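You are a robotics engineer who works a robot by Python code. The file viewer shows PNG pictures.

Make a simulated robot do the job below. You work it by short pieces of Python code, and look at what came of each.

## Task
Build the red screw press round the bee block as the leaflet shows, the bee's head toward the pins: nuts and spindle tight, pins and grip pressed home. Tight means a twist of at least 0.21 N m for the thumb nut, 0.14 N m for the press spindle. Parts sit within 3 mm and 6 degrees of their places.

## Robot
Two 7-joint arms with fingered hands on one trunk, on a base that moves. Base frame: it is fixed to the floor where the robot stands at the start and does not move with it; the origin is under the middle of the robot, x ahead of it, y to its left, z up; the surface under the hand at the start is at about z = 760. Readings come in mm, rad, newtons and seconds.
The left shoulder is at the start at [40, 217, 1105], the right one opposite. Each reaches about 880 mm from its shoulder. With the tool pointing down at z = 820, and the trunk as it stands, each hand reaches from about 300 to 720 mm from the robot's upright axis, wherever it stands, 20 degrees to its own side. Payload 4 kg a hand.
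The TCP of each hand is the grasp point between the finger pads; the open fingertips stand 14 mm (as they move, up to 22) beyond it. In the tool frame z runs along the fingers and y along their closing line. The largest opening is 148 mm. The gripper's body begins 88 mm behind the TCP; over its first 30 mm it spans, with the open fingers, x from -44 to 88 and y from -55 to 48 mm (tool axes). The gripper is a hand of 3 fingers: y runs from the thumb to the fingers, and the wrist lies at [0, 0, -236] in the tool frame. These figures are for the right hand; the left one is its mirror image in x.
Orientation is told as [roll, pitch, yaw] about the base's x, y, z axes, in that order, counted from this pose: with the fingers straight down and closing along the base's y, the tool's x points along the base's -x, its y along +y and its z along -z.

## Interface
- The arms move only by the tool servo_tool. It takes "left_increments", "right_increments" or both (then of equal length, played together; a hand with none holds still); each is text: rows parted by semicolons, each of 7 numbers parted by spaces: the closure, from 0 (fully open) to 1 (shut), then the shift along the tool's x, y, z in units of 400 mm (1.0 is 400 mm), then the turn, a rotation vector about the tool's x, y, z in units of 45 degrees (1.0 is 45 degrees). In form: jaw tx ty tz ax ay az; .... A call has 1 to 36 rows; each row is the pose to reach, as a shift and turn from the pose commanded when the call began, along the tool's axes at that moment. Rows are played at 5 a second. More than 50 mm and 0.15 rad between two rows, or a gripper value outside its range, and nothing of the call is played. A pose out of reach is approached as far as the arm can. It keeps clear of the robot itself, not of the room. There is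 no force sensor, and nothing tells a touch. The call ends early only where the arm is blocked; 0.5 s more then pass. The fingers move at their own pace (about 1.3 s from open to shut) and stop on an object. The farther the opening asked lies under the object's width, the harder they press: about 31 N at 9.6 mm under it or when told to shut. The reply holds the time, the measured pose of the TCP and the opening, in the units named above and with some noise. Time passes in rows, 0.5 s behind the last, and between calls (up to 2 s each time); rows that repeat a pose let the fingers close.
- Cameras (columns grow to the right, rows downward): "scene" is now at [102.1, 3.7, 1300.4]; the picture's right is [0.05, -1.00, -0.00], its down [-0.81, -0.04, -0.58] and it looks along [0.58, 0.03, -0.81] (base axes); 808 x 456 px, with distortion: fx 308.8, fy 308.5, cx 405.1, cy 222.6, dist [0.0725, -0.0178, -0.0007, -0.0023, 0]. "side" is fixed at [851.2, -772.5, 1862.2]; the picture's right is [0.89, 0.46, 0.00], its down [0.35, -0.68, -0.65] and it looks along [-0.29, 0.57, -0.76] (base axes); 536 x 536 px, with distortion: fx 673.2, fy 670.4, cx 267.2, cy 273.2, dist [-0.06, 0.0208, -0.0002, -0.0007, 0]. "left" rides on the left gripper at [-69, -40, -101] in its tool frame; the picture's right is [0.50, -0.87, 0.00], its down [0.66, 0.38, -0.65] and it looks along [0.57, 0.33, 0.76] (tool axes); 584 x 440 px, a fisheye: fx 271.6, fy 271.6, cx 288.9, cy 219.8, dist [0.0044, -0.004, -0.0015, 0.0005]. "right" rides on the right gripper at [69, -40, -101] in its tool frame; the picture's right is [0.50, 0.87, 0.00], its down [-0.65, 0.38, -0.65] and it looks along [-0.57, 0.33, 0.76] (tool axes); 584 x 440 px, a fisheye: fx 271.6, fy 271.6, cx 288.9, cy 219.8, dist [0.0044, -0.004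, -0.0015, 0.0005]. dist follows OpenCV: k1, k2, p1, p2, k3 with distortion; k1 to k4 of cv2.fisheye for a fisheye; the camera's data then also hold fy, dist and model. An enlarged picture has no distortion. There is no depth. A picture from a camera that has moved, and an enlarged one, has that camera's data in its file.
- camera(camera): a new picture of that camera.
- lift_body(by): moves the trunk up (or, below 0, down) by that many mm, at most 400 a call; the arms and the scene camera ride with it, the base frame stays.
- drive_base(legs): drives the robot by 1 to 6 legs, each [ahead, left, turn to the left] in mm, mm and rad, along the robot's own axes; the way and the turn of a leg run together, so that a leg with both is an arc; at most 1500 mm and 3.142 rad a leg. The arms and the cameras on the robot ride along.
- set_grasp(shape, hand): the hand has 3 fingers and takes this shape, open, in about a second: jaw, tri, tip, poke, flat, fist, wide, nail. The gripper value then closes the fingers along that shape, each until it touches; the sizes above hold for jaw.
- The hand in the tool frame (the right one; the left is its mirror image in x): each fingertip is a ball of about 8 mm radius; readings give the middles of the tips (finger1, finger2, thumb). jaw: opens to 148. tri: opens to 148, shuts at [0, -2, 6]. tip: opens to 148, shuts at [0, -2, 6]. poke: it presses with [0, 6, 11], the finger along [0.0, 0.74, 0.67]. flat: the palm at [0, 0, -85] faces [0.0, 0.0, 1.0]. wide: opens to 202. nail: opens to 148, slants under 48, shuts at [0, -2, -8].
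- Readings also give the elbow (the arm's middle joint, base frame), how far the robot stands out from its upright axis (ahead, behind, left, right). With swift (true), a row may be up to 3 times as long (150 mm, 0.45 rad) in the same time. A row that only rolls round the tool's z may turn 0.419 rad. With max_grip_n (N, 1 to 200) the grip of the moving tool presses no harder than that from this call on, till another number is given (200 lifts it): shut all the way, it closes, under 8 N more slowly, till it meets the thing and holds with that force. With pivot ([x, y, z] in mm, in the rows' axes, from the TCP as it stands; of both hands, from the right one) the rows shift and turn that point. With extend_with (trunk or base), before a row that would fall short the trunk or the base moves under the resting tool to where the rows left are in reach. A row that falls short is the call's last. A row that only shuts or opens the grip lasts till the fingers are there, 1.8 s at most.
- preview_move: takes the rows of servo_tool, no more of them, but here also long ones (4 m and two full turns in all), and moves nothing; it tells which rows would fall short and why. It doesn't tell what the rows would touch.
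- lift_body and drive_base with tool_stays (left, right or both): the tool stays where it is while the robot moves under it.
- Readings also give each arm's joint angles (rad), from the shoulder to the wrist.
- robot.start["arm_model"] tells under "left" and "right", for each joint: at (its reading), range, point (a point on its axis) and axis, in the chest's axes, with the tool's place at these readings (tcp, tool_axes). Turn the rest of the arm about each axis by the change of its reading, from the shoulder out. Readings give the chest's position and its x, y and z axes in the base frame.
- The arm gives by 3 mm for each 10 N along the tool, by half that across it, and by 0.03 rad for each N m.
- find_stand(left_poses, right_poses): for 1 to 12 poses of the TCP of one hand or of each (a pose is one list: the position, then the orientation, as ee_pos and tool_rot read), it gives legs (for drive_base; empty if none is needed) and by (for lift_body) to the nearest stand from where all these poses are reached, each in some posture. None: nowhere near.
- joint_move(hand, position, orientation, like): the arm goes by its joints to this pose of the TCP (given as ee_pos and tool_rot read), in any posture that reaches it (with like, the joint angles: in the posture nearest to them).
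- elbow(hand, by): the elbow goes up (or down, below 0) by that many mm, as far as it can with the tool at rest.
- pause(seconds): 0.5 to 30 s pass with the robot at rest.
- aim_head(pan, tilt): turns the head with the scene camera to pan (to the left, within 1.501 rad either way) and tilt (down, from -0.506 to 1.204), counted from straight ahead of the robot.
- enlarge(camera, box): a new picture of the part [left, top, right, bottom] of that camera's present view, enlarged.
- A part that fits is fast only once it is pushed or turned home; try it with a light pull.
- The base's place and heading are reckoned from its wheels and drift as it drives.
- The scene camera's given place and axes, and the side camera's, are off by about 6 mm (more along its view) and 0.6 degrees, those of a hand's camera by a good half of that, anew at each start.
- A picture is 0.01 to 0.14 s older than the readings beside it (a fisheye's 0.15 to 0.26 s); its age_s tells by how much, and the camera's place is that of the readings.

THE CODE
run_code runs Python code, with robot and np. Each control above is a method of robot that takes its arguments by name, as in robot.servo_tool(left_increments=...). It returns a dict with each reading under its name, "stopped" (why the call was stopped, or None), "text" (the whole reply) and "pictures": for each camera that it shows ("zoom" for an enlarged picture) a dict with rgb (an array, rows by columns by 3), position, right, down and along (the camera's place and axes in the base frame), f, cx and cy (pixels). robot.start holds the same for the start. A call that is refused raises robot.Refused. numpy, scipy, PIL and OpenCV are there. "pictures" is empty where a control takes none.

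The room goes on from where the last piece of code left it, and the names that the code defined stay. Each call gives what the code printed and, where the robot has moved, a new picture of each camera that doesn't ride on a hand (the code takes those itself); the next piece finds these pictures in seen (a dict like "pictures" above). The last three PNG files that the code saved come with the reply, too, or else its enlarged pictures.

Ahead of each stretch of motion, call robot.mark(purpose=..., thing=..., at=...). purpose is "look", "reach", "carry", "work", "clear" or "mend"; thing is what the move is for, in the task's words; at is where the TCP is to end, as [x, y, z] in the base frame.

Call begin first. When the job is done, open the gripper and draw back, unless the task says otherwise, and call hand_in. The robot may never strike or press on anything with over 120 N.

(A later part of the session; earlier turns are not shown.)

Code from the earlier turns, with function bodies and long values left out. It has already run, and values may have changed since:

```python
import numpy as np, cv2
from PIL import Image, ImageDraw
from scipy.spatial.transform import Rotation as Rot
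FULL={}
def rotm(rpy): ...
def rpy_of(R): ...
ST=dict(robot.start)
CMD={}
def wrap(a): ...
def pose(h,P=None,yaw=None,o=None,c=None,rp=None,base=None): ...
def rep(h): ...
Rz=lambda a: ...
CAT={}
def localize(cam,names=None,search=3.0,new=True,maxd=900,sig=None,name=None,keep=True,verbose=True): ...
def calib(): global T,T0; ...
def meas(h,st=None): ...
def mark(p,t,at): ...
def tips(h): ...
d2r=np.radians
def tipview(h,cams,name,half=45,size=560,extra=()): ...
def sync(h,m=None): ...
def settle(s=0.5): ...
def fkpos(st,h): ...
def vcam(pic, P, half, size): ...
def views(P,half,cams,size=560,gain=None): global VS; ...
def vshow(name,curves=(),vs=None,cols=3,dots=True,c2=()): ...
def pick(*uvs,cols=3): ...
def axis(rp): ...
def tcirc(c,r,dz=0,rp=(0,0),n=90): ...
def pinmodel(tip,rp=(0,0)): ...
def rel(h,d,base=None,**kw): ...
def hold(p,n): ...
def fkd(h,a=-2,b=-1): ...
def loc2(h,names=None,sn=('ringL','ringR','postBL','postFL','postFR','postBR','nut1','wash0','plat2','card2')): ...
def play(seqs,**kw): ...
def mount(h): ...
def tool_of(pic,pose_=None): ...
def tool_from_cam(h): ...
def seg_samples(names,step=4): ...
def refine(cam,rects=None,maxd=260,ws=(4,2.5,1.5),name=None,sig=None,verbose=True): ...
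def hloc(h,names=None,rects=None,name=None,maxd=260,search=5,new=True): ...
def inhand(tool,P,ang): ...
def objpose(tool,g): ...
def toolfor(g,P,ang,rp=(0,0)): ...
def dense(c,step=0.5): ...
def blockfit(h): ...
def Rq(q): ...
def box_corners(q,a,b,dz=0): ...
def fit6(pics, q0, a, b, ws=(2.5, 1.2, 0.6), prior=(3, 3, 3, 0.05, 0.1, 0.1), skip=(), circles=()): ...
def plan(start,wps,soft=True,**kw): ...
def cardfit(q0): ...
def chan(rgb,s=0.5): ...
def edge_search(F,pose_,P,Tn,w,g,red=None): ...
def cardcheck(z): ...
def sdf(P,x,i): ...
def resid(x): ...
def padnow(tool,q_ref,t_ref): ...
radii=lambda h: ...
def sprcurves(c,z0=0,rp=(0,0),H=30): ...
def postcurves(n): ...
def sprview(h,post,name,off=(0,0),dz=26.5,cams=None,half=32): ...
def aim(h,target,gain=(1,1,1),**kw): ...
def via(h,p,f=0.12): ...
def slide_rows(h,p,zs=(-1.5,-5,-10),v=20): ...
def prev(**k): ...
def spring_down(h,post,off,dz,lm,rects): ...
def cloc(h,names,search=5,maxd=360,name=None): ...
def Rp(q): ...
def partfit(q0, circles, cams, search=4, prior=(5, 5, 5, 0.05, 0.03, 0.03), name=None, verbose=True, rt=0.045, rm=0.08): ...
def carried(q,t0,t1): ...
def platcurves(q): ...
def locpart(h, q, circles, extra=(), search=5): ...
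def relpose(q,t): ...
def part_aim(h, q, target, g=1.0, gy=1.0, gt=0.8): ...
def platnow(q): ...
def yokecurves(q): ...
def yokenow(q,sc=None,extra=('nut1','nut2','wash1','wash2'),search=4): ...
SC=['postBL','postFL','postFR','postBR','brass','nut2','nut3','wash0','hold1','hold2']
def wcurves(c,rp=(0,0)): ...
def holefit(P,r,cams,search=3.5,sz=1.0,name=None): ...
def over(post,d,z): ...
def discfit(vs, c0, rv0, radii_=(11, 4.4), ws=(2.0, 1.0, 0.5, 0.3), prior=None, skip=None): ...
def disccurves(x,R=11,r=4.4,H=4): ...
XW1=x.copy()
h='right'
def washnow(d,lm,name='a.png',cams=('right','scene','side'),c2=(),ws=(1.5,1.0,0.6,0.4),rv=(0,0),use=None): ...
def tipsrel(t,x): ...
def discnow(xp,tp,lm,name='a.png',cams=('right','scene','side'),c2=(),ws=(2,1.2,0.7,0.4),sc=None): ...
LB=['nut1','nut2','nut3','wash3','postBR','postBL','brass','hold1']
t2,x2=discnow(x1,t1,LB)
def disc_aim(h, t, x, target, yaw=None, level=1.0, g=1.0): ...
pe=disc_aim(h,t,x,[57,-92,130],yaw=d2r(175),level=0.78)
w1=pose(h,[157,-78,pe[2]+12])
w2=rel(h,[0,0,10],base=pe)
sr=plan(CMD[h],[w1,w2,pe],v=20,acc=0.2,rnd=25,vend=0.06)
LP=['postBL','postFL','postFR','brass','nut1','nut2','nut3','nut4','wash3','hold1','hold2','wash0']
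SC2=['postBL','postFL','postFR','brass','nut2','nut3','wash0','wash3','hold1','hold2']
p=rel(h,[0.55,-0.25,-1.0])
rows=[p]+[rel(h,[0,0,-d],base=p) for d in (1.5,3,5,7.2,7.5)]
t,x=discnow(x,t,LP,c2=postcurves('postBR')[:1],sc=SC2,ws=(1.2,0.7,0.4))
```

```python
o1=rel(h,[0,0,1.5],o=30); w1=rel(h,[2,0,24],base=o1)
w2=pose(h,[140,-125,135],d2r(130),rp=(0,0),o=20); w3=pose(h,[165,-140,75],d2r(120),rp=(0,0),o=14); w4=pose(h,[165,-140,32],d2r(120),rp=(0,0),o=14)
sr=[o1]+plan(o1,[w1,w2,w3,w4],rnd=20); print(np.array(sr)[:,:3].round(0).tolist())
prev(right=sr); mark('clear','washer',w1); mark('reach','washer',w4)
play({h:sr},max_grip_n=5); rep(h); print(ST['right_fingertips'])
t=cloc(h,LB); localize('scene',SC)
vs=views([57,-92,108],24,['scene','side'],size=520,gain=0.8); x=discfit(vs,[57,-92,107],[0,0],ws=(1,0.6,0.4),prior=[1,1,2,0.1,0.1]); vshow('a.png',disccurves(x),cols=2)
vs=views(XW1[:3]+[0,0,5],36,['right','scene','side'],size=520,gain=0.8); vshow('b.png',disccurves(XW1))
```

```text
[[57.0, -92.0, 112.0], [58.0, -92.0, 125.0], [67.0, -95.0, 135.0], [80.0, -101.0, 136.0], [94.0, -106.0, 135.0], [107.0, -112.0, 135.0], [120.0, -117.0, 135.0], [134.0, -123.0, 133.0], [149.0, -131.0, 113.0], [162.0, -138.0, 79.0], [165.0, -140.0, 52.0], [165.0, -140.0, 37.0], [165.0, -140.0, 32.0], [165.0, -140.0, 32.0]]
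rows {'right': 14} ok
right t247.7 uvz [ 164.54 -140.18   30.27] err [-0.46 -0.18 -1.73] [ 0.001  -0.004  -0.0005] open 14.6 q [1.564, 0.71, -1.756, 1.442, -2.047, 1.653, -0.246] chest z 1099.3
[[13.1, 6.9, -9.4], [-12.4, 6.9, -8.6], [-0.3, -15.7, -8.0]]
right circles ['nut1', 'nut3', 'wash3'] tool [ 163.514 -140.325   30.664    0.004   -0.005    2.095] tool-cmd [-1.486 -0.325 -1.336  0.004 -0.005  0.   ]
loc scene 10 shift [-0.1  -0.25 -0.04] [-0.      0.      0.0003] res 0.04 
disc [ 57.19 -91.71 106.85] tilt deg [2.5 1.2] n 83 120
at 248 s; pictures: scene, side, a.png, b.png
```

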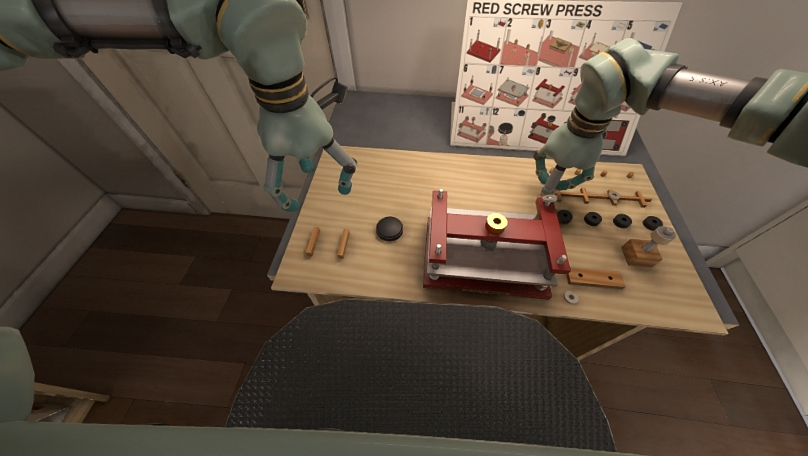

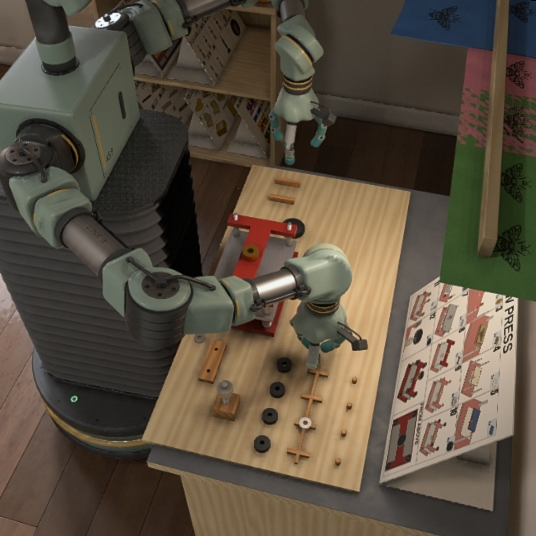

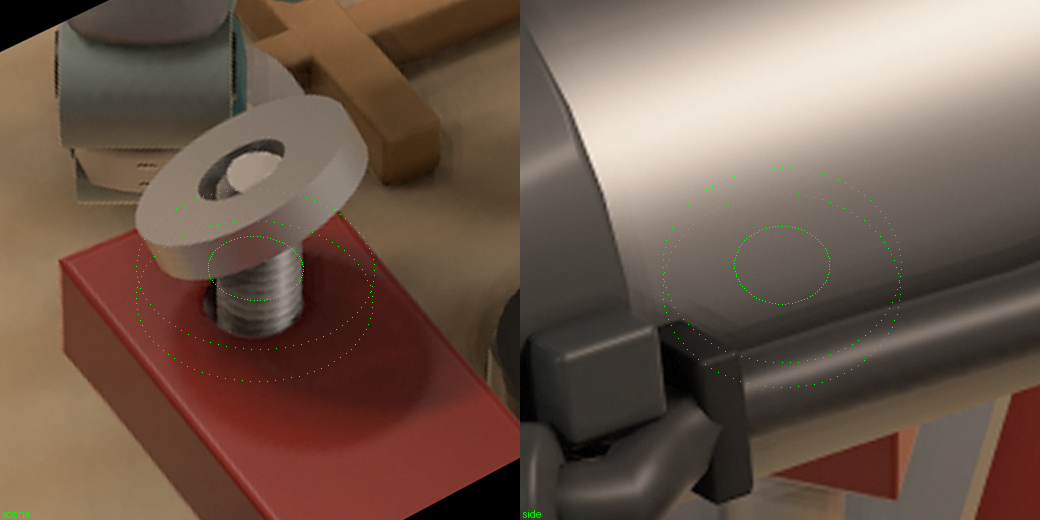

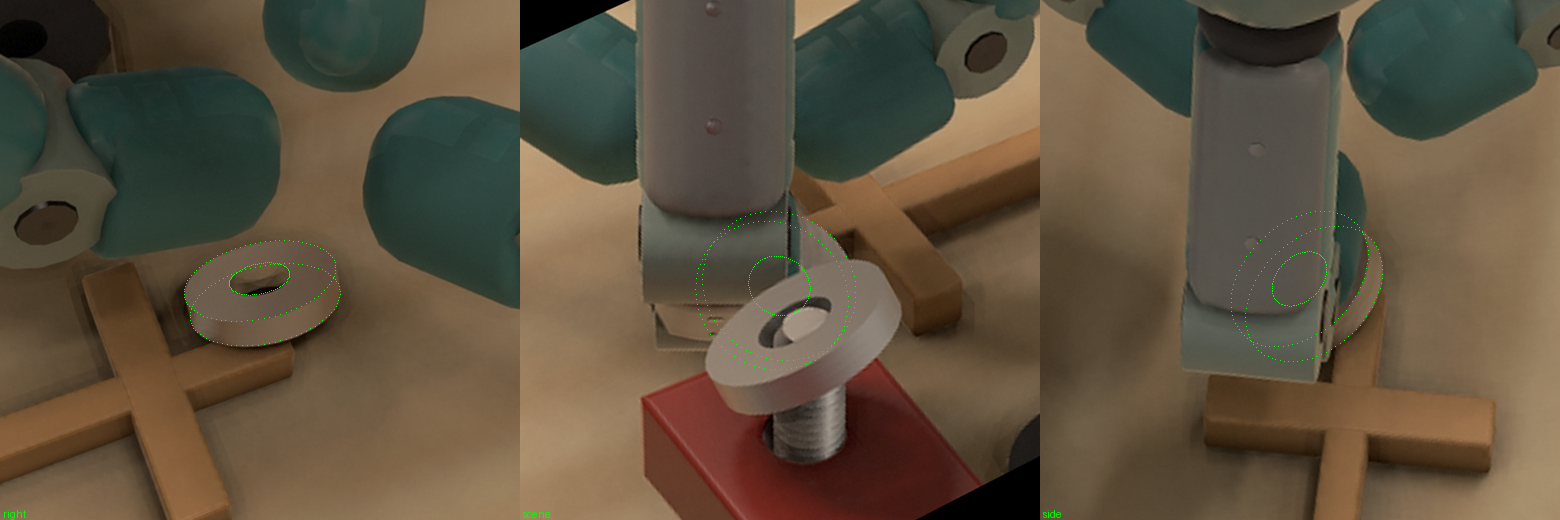

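```python
pa=aim(h,[166.5,-137.5,20],o=46); pb=pa.copy(); pb[2]-=20-9.0
pc=rel(h,[-0.5,12,0],base=pb)
sr=plan(CMD[h],[pa,pb],v=8,rnd=4)+plan(pb,[pc],v=4); prev(right=sr); mark('mend','washer',pc)
play({h:sr},max_grip_n=5); rep(h); print(ST['right_fingertips'])
t=cloc(h,LB); localize('scene',SC)
vs=views([165,-140,5],36,['right','scene','side'],size=520,gain=0.8); vshow('b.png',disccurves(XW1))
```

```text
rows {'right': 14} ok
right t250.6 uvz [ 170.48 -124.01   10.27] err [ 2.99  1.16 -0.06] [ 0.001  -0.004  -0.0005] open 47.0 q [1.52, 0.667, -1.751, 1.408, -2.058, 1.618, -0.215] chest z 1099.3
[[26.0, 14.9, -8.4], [-26.3, 14.5, -7.9], [0.3, -30.3, -8.1]]
right circles ['nut1', 'nut3', 'wash3'] tool [ 168.451 -125.014    9.725    0.001   -0.004    2.094] tool-cmd [ 0.965  0.162 -0.611  0.001 -0.004 -0.   ]
loc scene 10 shift [-0.15 -0.24  0.05] [-0.      0.      0.0003] res 0.05
at 251 s; pictures: scene, side, b.png
```

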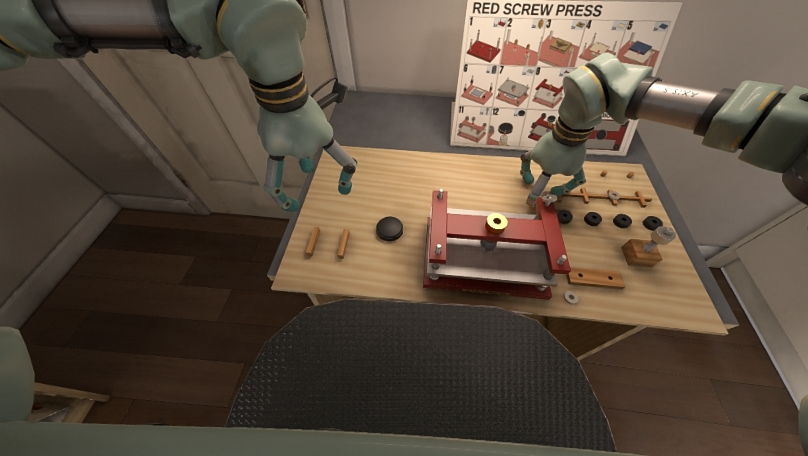

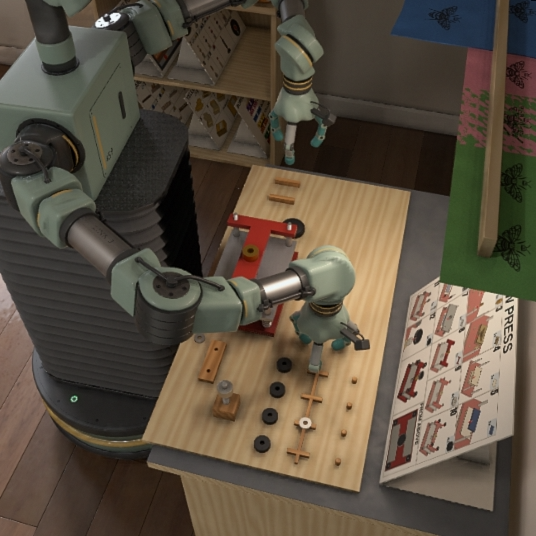

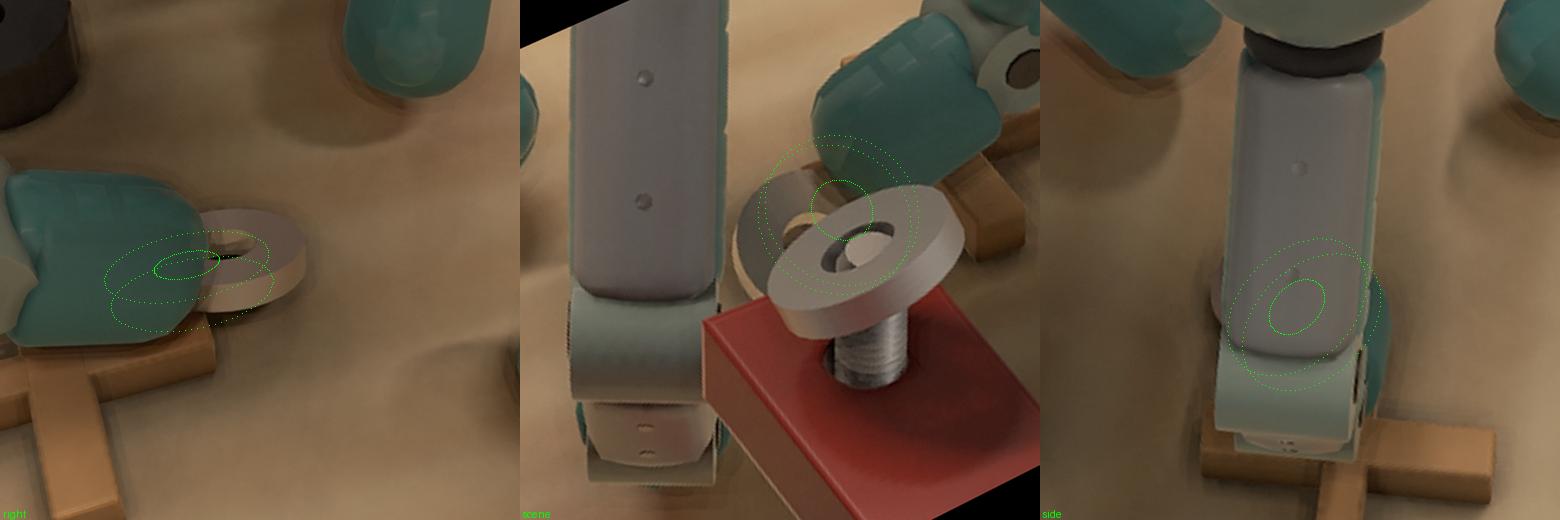

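```python
tip=np.array([168.5,-155.3,17.8])
path=[(164.5,-154,14.5),(162.5,-151,12),(162,-148,10.6),(162,-144,9.2),(162,-139,8.9),(162,-135.3,8.9),(162,-135,8.9)]
rows=[rel(h,np.array(q)-tip) for q in path]; mark('mend','washer',rows[-1])
play({h:rows},max_grip_n=5); rep(h); print(ST['right_fingertips'])
t=cloc(h,LB); localize('scene',SC)
vs=views([162,-120,4],36,['right','scene','side'],size=520,gain=0.8); vshow('b.png',wcurves([162,-118,0]))
```

```text
right t252.3 uvz [ 163.55 -106.26    1.07] err [ 2.56 -1.39 -0.36] [ 0.003  -0.002  -0.0005] open 47.4 q [1.504, 0.641, -1.747, 1.438, -2.075, 1.609, -0.152] chest z 1099.3
[[25.5, 15.2, -8.7], [-26.3, 14.5, -7.9], [0.3, -30.3, -8.1]]
right circles ['nut1', 'nut2'] tool [ 161.939 -105.853    1.81     0.003   -0.003    2.095] tool-cmd [ 0.953 -0.977  0.374  0.003 -0.003  0.   ]
loc scene 9 shift [-0.12 -0.23  0.1 ] [-0.      0.0001  0.0003] res 0.03
at 252 s; pictures: scene, side, b.png
```

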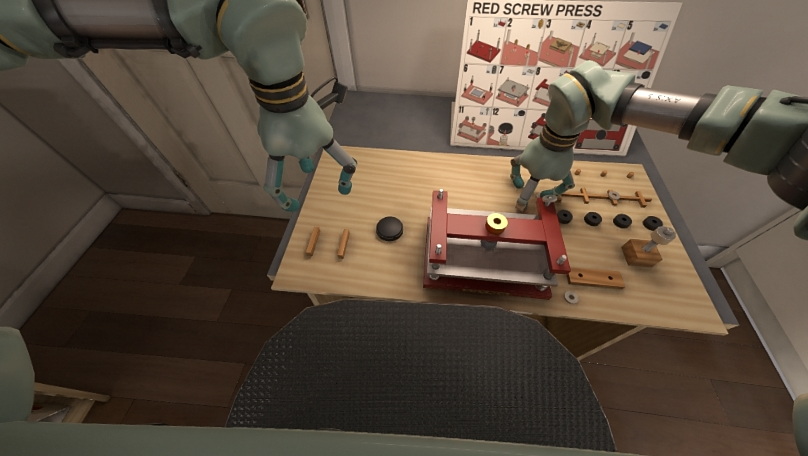

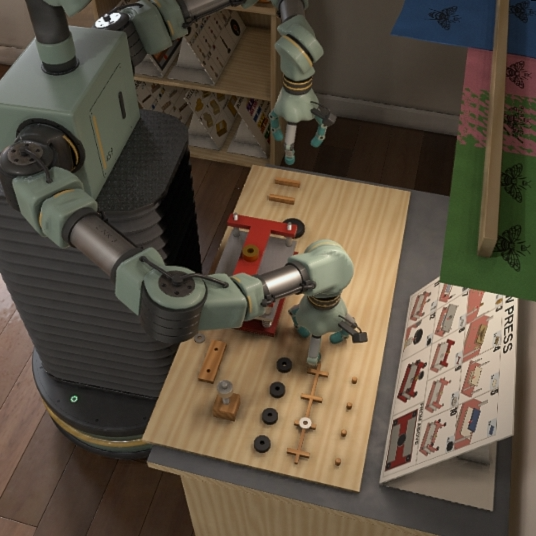

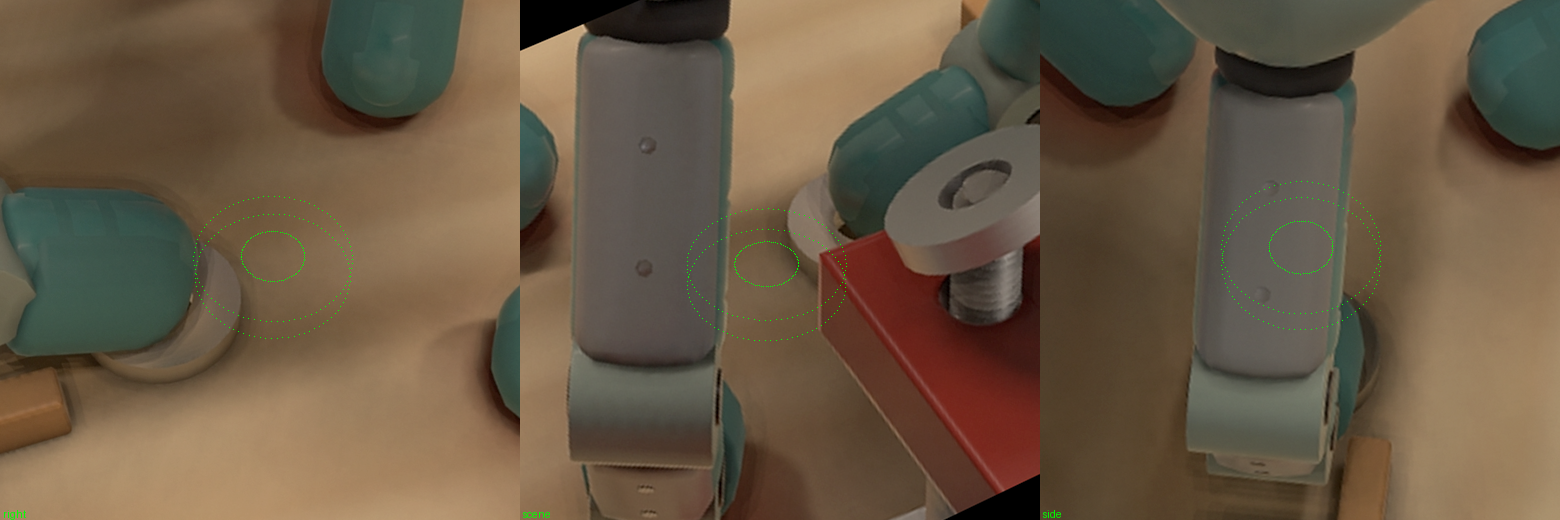

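```python
pa=rel(h,[0,16,0]); pb=rel(h,[0,0,11],base=pa); pc=rel(h,[1.5,-29,0],base=pb,o=33)
sr=plan(CMD[h],[pa],v=7)+plan(pa,[pb,pc],v=14,rnd=5); prev(right=sr); mark('mend','washer',pc)
play({h:sr},max_grip_n=5); rep(h); print(ST['right_fingertips'])
LB=['nut1','nut2','nut3','nut4','wash3','postBL','brass','hold1','hold2']
t=cloc(h,LB); localize('scene',SC)
X=holefit([164,-119,4],4.4,['right','scene','side'],search=6,sz=0.2)
vs=views(X,36,['right','scene','side'],size=520,gain=0.8); x=discfit(vs,X,[0,0],ws=(1,0.6,0.4),prior=[1,1,0.2,0.05,0.05]); vshow('b.png',disccurves(x))
```

```text
rows {'right': 14} ok
right t255.6 uvz [ 164.37 -118.99   12.07] err [ 1.88 -1.11 -0.36] [ 0.001  -0.004  -0.0005] open 33.1 q [1.525, 0.67, -1.751, 1.443, -2.063, 1.621, -0.185] chest z 1099.3
[[20.7, 11.9, -8.4], [-21.1, 12.0, -8.3], [0.9, -25.1, -7.6]]
right circles ['nut1', 'nut2', 'nut3', 'wash3'] tool [ 162.226 -118.899   11.859    0.002   -0.004    2.096] tool-cmd [-0.26  -1.024 -0.577  0.002 -0.004  0.002]
loc scene 10 shift [-0.15 -0.27 -0.03] [ 0.     -0.      0.0003] res 0.04 
hole [ 164.32 -120.72    5.28] {'right': 1.83, 'scene': 0.93}
disc [ 164.48 -120.81    5.2 ] tilt deg [-0.4 -1.5] n 67 129
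at 256 s; pictures: scene, side, b.png
```

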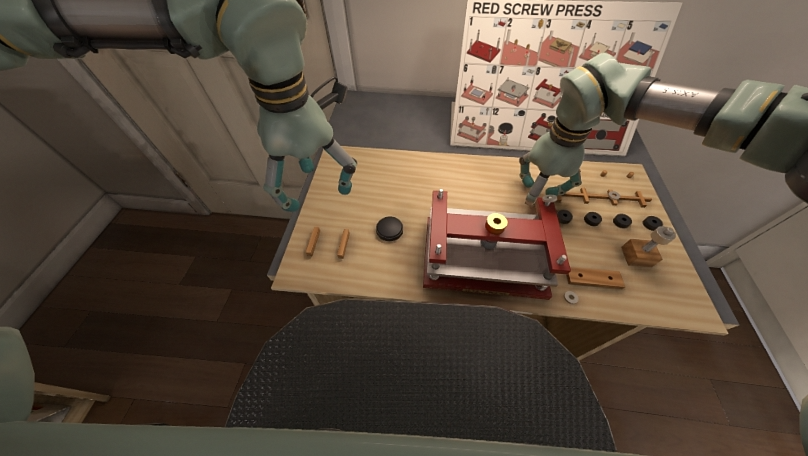

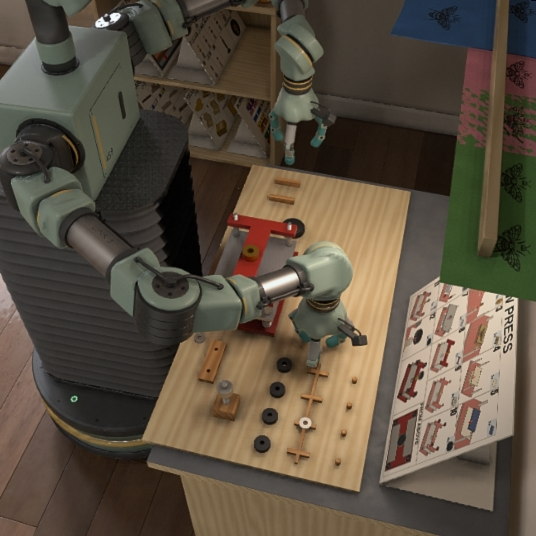

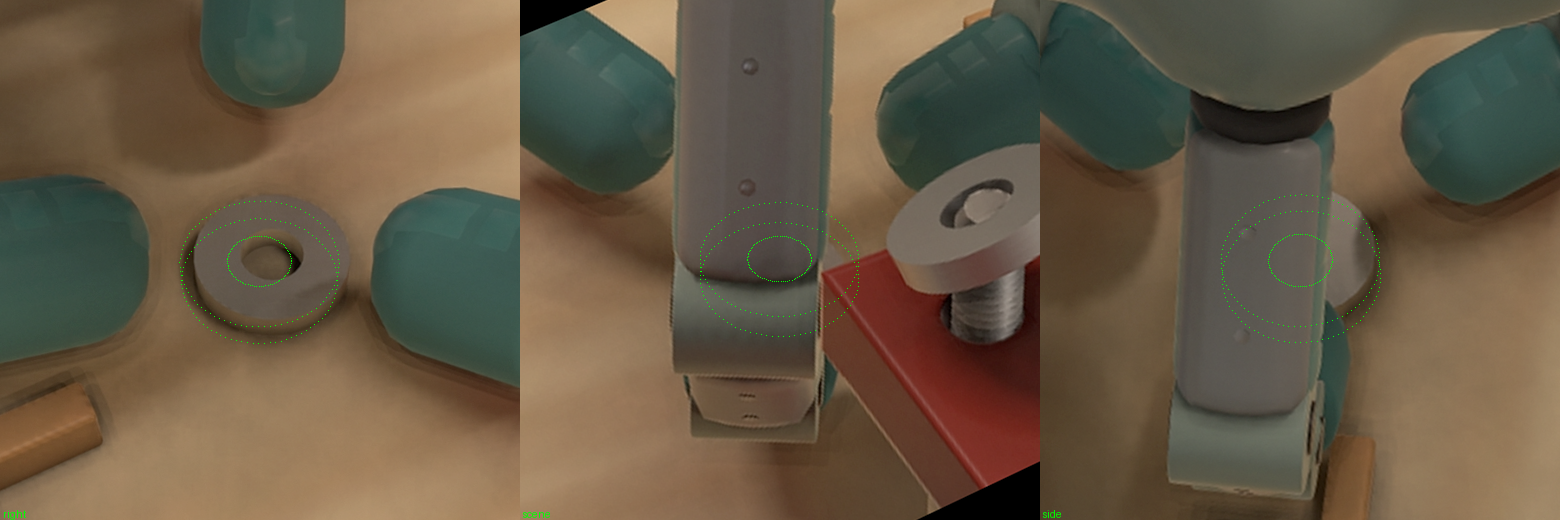

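```python
X=holefit([163.8,-118.5,4],4.4,['right'],search=4,sz=0.05)
x=discfit(vs[:1],X,[0,0],ws=(1,0.6,0.4),prior=[1,1,0.02,0.01,0.01]); W1=x[:3].copy()
p=aim(h,[W1[0],W1[1],-2.0],(0.8,0.8,1)); mark('reach','washer',[W1[0],W1[1],0])
play({h:plan(CMD[h],[via(h,p,0.4),p],v=4,rnd=2)},max_grip_n=5); rep(h); print(ST['right_fingertips'],fkd(h))
t=cloc(h,LB); localize('scene',SC)
vs=views(W1,36,['right','scene','side'],size=520,gain=0.8); vshow('b.png',disccurves(x))
```

```text
hole [ 163.27 -118.33    4.  ] {'right': 0.0}
disc [ 163.35 -118.33    4.  ] tilt deg [-0.  -0.1] n 143 144
right t257.3 uvz [ 165.53 -118.85   -1.43] err [ 2.14 -1.43 -0.  ] [ 0.001  -0.002  -0.0005] open 32.9 q [1.501, 0.661, -1.752, 1.429, -2.07, 1.6, -0.178] chest z 1099.3
[[22.0, 11.6, -7.6], [-21.1, 12.0, -8.3], [0.9, -25.1, -7.6]] [  0.32   1.25 -12.61]
right circles ['nut1', 'nut2', 'nut3', 'wash3'] tool [ 163.098 -118.008   -0.413    0.002   -0.004    2.095] tool-cmd [-0.289 -0.588  1.011  0.002 -0.004  0.   ]
loc scene 10 shift [-0.09 -0.21  0.1 ] [-0.      0.0001  0.0003] res 0.04
at 257 s; pictures: scene, side, b.png
```

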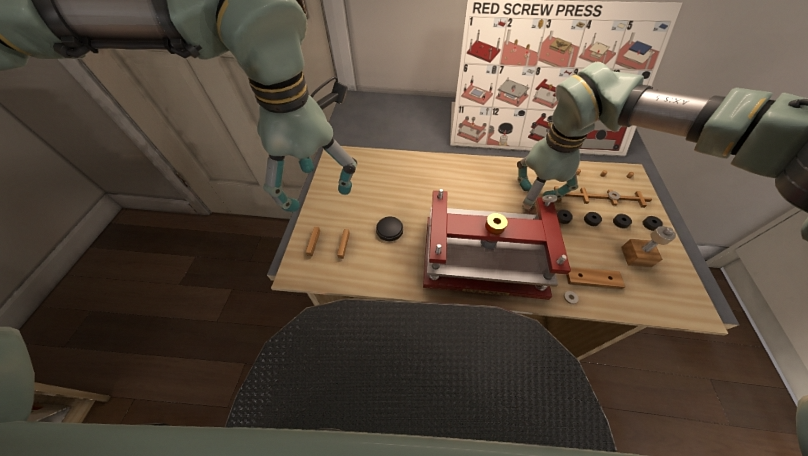

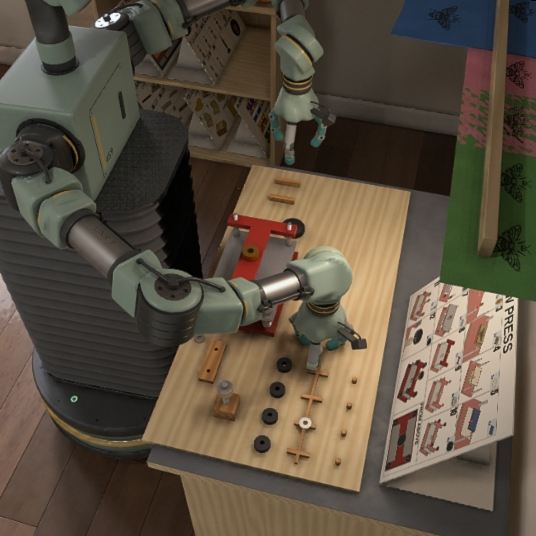

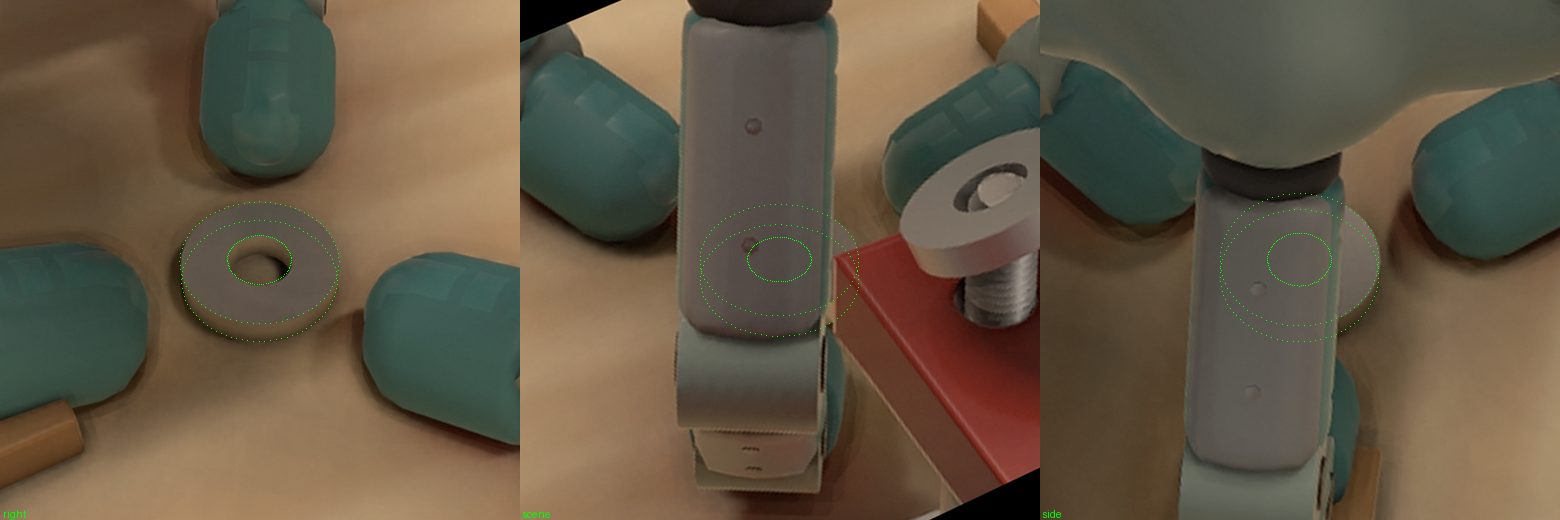

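```python
p=rel(h,[0,0,-2.5]); mark('reach','washer',[W1[0],W1[1],0])
play({h:[rel(h,[0,0,-2.2]),p]},max_grip_n=5); rep(h); print(ST['right_fingertips'],fkd(h))
t=cloc(h,LB); Image.fromarray(FULL['right'].rgb).save('a.png')
```

```text
right t258.1 uvz [ 167.   -118.68   -0.73] err [ 3.62 -1.26  3.2 ] [ 0.003   0.004  -0.0025] open 33.1 q [1.501, 0.656, -1.754, 1.419, -2.072, 1.6, -0.18] chest z 1099.3
[[20.9, 13.5, -7.7], [-21.1, 12.0, -8.3], [0.9, -25.1, -7.6]] [ 1.81 -0.52 -0.34]
right circles ['nut1', 'nut2', 'nut3', 'wash3'] tool [ 164.137 -118.103   -0.938    0.003    0.001    2.094] tool-cmd [ 0.75  -0.684  2.986  0.003  0.001 -0.001]
at 258 s; pictures: scene, side, a.png
```

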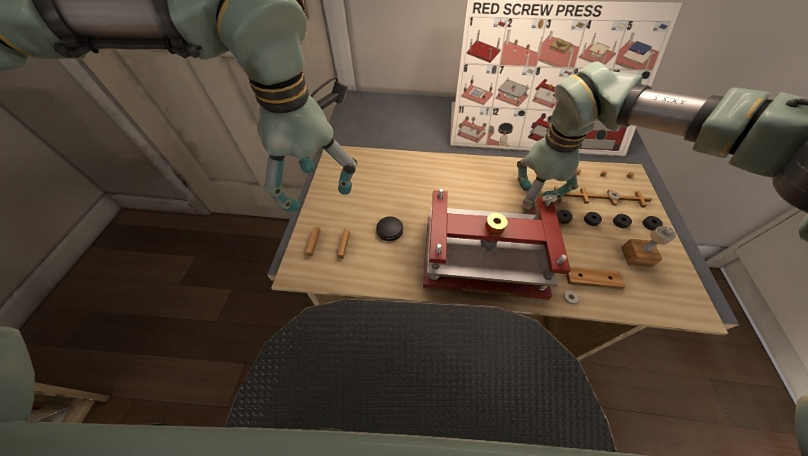

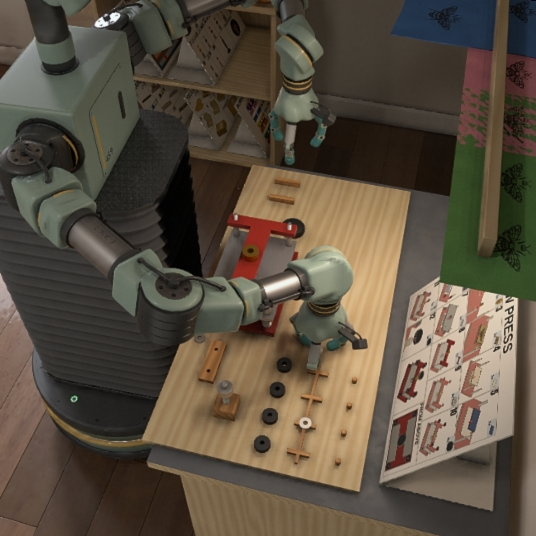

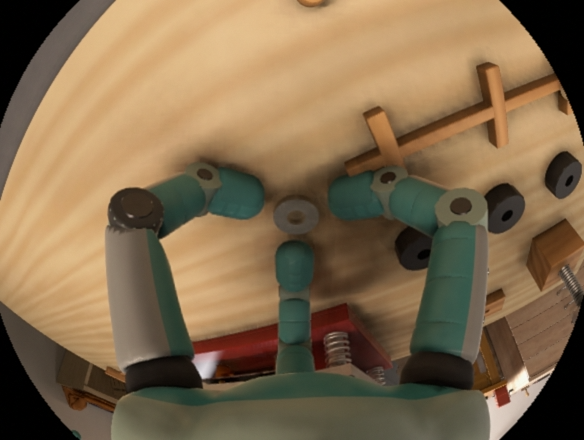

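```python
p2=pose(h,c=1); mark('reach','washer',[W1[0],W1[1],0])
play({h:[p2,p2,p2]},max_grip_n=5); rep(h); print(ST['right_fingertips'],radii(h))
t=cloc(h,LB); localize('scene',SC,verbose=False)
vs=views(W1,26,['right','scene','side'],size=520,gain=0.8)
x=discfit([vs[0]],W1+[0.4,0,0.2],[0,0],ws=(1.5,1,0.6,0.4),prior=[1.5,1.5,0.5,0.1,0.1]); vshow('b.png',disccurves(x)); tipsrel(t,x)
```

```text
right t259.7 uvz [ 166.57 -117.04   -1.53] err [3.18 0.38 2.4 ] [ 0.003  -0.005   0.0015] open 17.3 q [1.497, 0.658, -1.751, 1.419, -2.068, 1.597, -0.182] chest z 1099.3
[[13.5, 7.7, -8.8], [-13.9, 6.9, -9.4], [-0.2, -16.4, -9.0]] [15.5, 15.5, 16.4]
right circles ['nut2', 'nut3'] tool [ 164.311 -118.114   -2.281    0.001   -0.004    2.094] tool-cmd [ 0.924 -0.694  1.642  0.001 -0.004 -0.001]
disc [ 165.49 -119.08    4.08] tilt deg [0.1 0.2] n 100 102
in hand [ 1.18 -0.97  6.37] tips in the disc frame r [14.6 17.  15.9] [-94. 146.  36.] above top [2.4 3.  2.6]
at 260 s; pictures: scene, side, b.png
```

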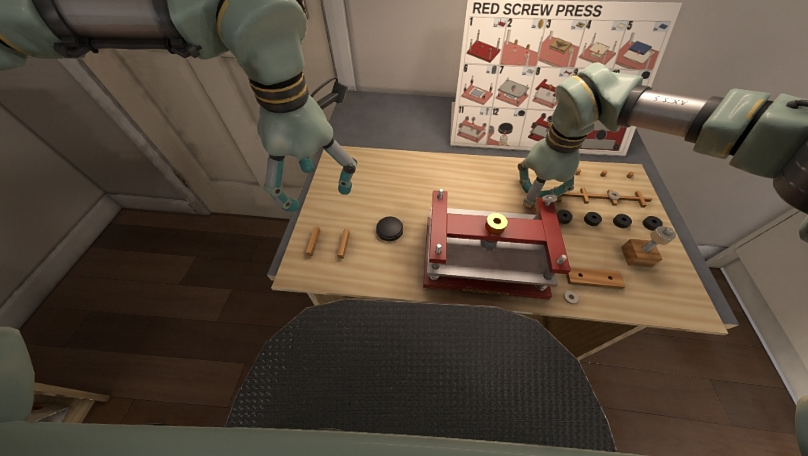

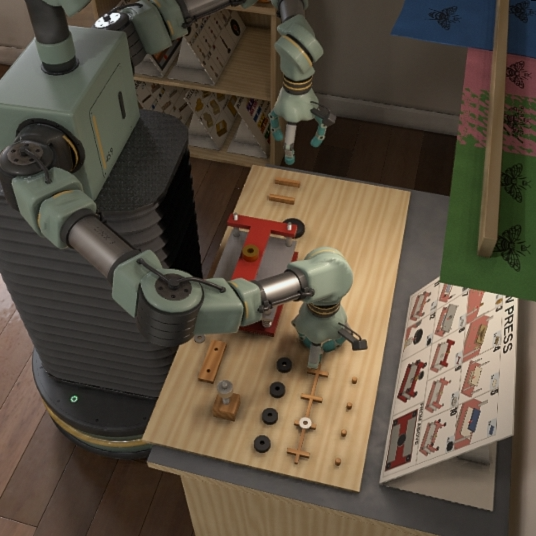

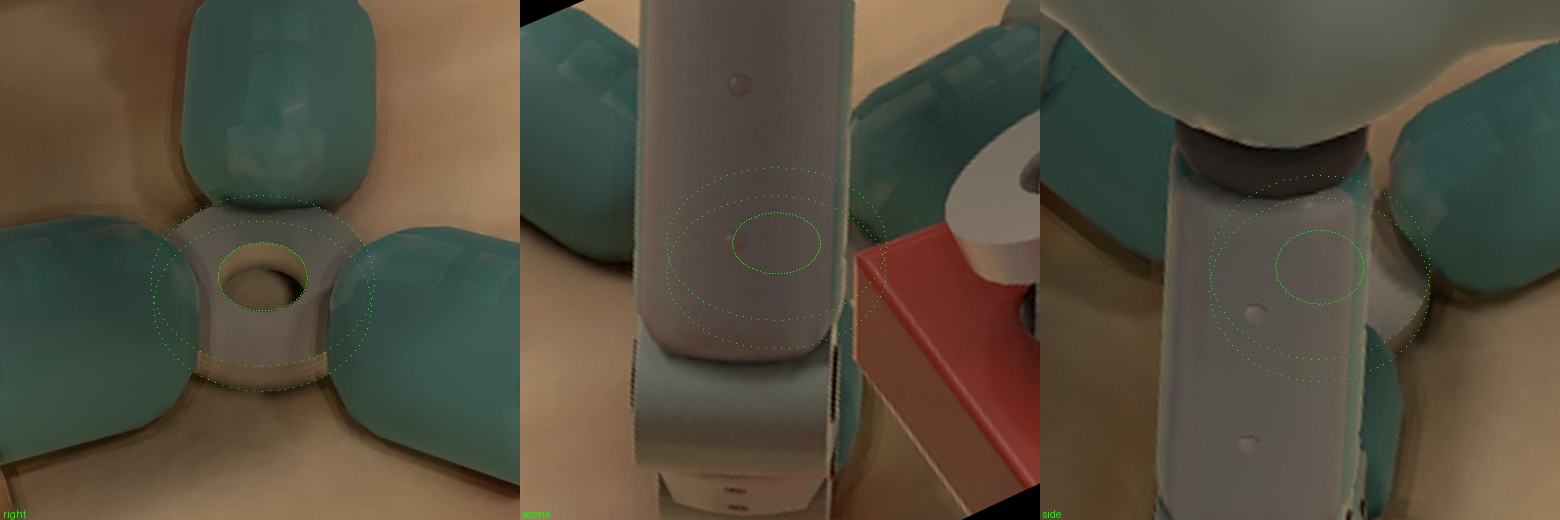

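```python
rows=[rel(h,[0,0,d]) for d in (3,7,13,19,22.7,23)]; mark('carry','washer',[57,92,115])
play({h:rows},max_grip_n=5); rep(h); print(ST['right_fingertips'],radii(h))
t,x=discnow(x,t,LB)
```

```text
right t261.1 uvz [ 164.99 -118.52   18.47] err [ 1.6 -1.1 -0.6] [ 0.003  -0.005   0.0015] open 16.6 q [1.539, 0.668, -1.751, 1.443, -2.059, 1.632, -0.19] chest z 1099.3
[[13.9, 7.1, -8.3], [-12.9, 6.7, -8.0], [-0.2, -16.4, -9.0]] [15.6, 14.5, 16.4]
right circles ['wash3', 'hold2'] tool [ 163.624 -118.519   16.17     0.002   -0.004    2.095] tool-cmd [ 0.237 -1.099 -2.907  0.002 -0.004  0.001]
expected [ 164.81 -119.48   22.53] [0.1 0.3]
disc [ 165.67 -119.25   21.64] tilt deg [ 0.9 -1.8] n 130 152
in hand [ 2.05 -0.73  5.47] tips in the disc frame r [14.9 16.6 15.2] [-94. 149.  37.] above top [3.1 2.9 3. ]
at 261 s; pictures: scene, side, a.png
```

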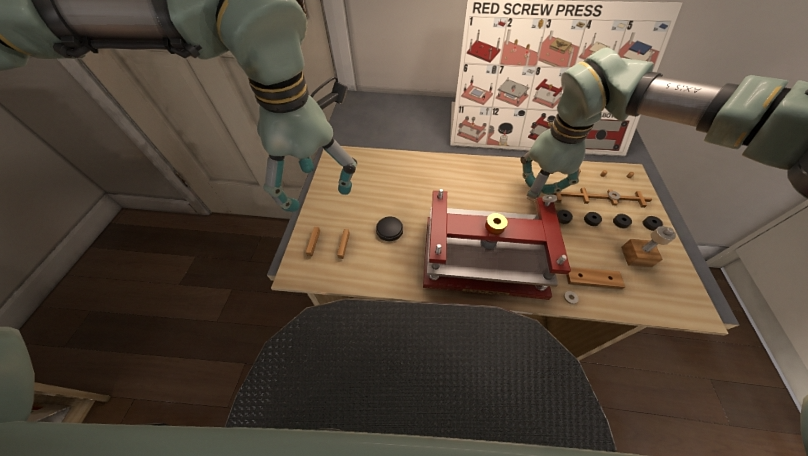

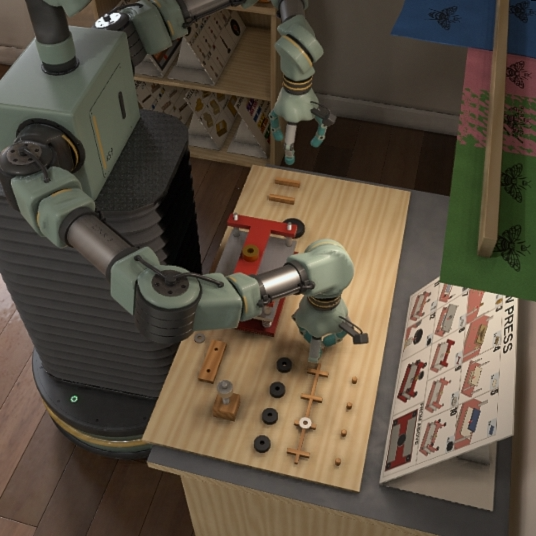

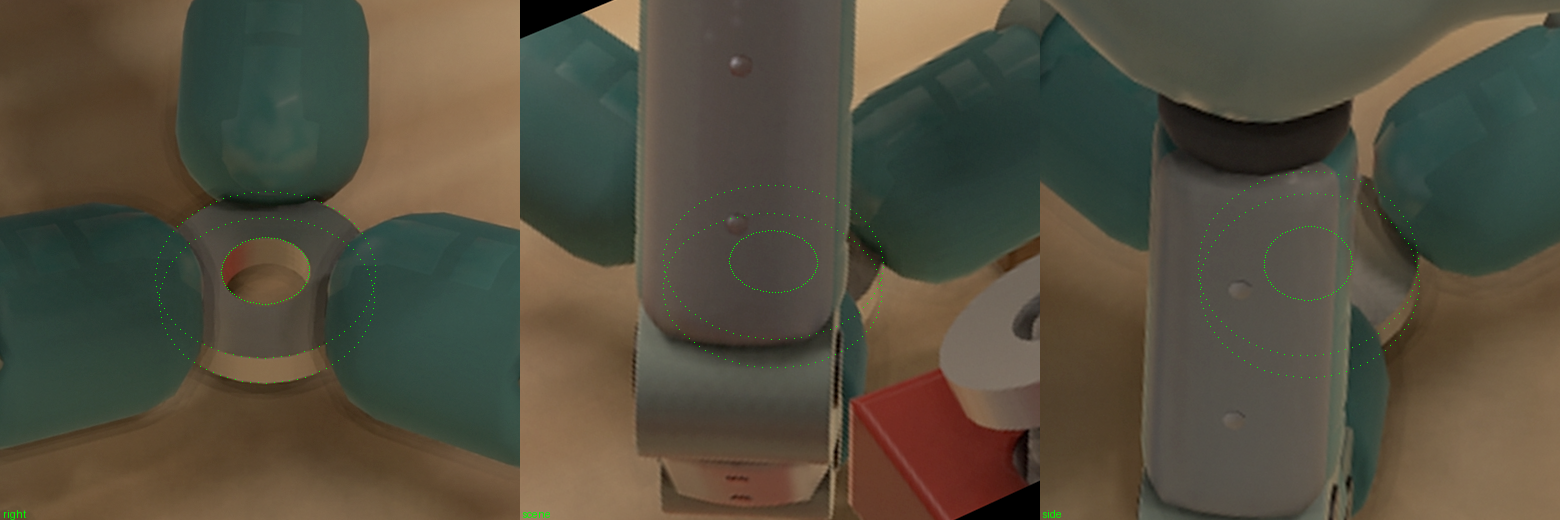

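```python
p=pose(h,[160,70,22],d2r(150))
sr=plan(CMD[h],[p],v=20,acc=0.2); prev(right=sr); mark('carry','washer',[57,92,115])
play({h:sr},max_grip_n=5); rep(h); print(ST['right_fingertips'],radii(h))
CAT['grip']=dict(P=np.array([45,185,14.]),r=25,pol=0)
t,x=discnow(x,t,['nut1','nut2','wash3','postBL','postFL','brass']); Image.fromarray(FULL['right'].rgb).save('c.png')
```

```text
rows {'right': 16} ok
right t264.5 uvz [160.56  69.55  20.57] err [ 0.56 -0.45 -1.43] [ 0.002   0.001  -0.0011] open 16.6 q [1.553, 0.258, -1.775, 1.307, -2.025, 1.628, -0.44] chest z 1098.3
[[13.6, 7.3, -9.4], [-12.9, 6.7, -8.0], [-0.6, -17.3, -9.2]] [15.4, 14.5, 17.3]
right circles ['nut1'] tool [159.687  71.328  21.302   0.003  -0.002   2.616] tool-cmd [-0.313  1.328 -0.698  0.003 -0.002 -0.002]
expected [161.82  71.72  26.78] [ 1.6 -1.2]
disc [160.45  71.76  24.91] tilt deg [-1.9 -2.3] n 150 202
in hand [0.76 0.43 3.6 ] tips in the disc frame r [15.7 15.1 16.5] [-61. 180.  62.] above top [5.  5.1 5.7]
at 265 s; pictures: scene, side, a.png, c.png
```

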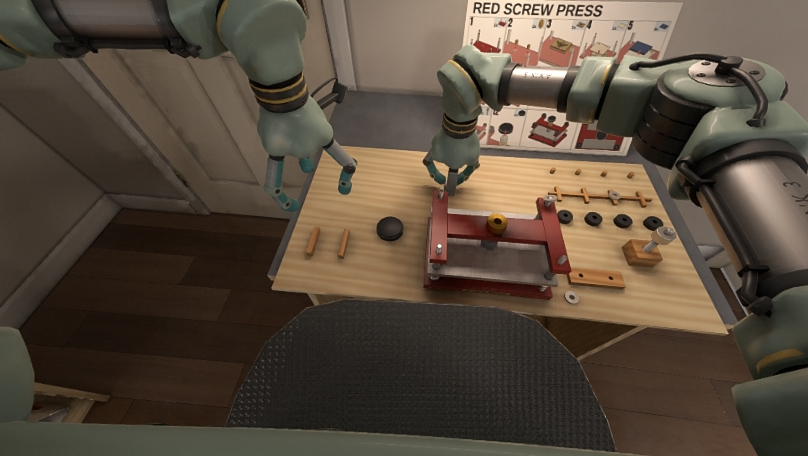

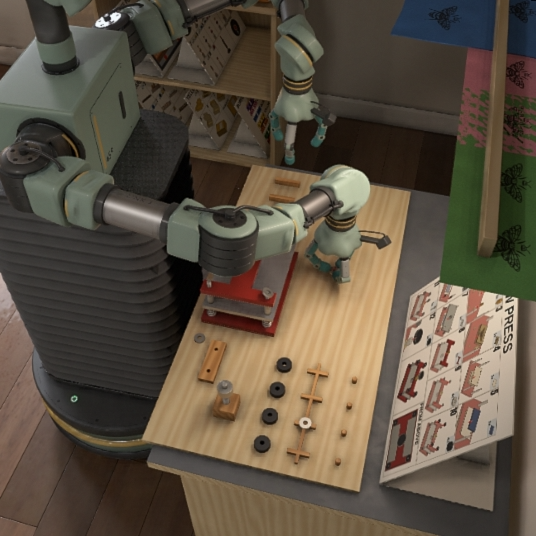

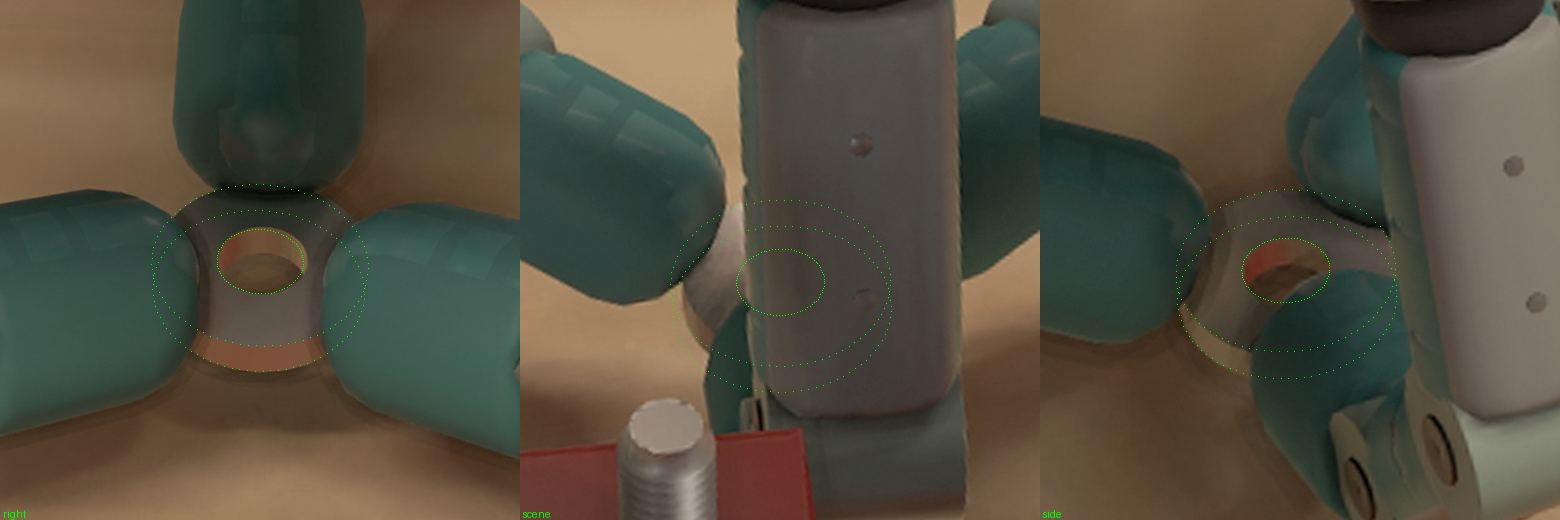

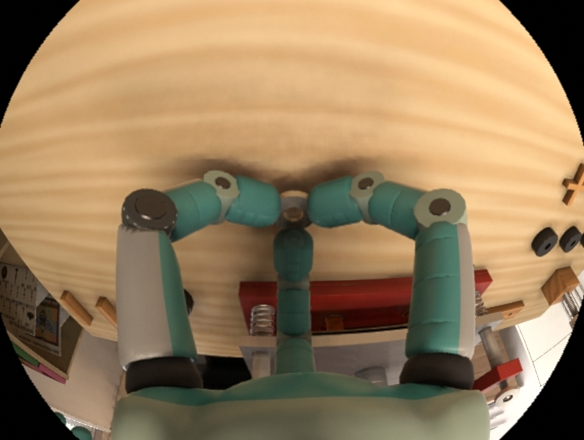

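```python
CAT.pop('grip')
dW=np.array([1.8,0.4,5.0]); tp=np.r_[CMD[h][:6]]; xp=np.r_[tp[:3]+dW,0,0]
pe=pose(h,[57-dW[0],92-dW[1],129.5-dW[2]])
sr=plan(CMD[h],[pose(h,[156,80,135]),rel(h,[0,0,10],base=pe),pe],v=20,acc=0.2,rnd=25,vend=0.06)
prev(right=sr); mark('carry','washer',pe)
play({h:sr},max_grip_n=5); rep(h); print(ST['right_fingertips'],radii(h))
LP=['postFL','postFR','brass','nut1','nut2','nut3','nut4','wash3','hold1','hold2','wash0']
SC2=['postFL','postFR','brass','nut2','nut3','nut4','wash0','wash3','hold1','hold2']
t,x=discnow(xp,tp,LP,c2=postcurves('postBL')[:1],sc=SC2)
```

```text
rows {'right': 17} ok
right t268.1 uvz [ 57.22  91.81 124.97] err [2.02 0.21 0.47] [ 0.002   0.001  -0.0021] open 16.6 q [1.721, 0.326, -1.674, 1.77, -2.007, 1.799, -0.129] chest z 1100.2
[[13.6, 7.3, -9.4], [-12.9, 6.7, -8.0], [-0.6, -17.3, -9.2]] [15.4, 14.5, 17.3]
right circles ['postFR', 'nut1'] tool [ 56.125  92.203 124.366   0.001  -0.001   2.615] tool-cmd [ 0.925  0.603 -0.134  0.001 -0.001 -0.003]
expected [ 57.93  92.6  129.36] [-0.   0.1]
disc [ 57.59  92.95 129.15] tilt deg [-0.  -1.4] n 181 193
in hand [1.46 0.75 4.78] tips in the disc frame r [15.4 15.9 16. ] [ -64. -180.   65.] above top [4.4 3.6 4.2]
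at 268 s; pictures: scene, side, a.png
```

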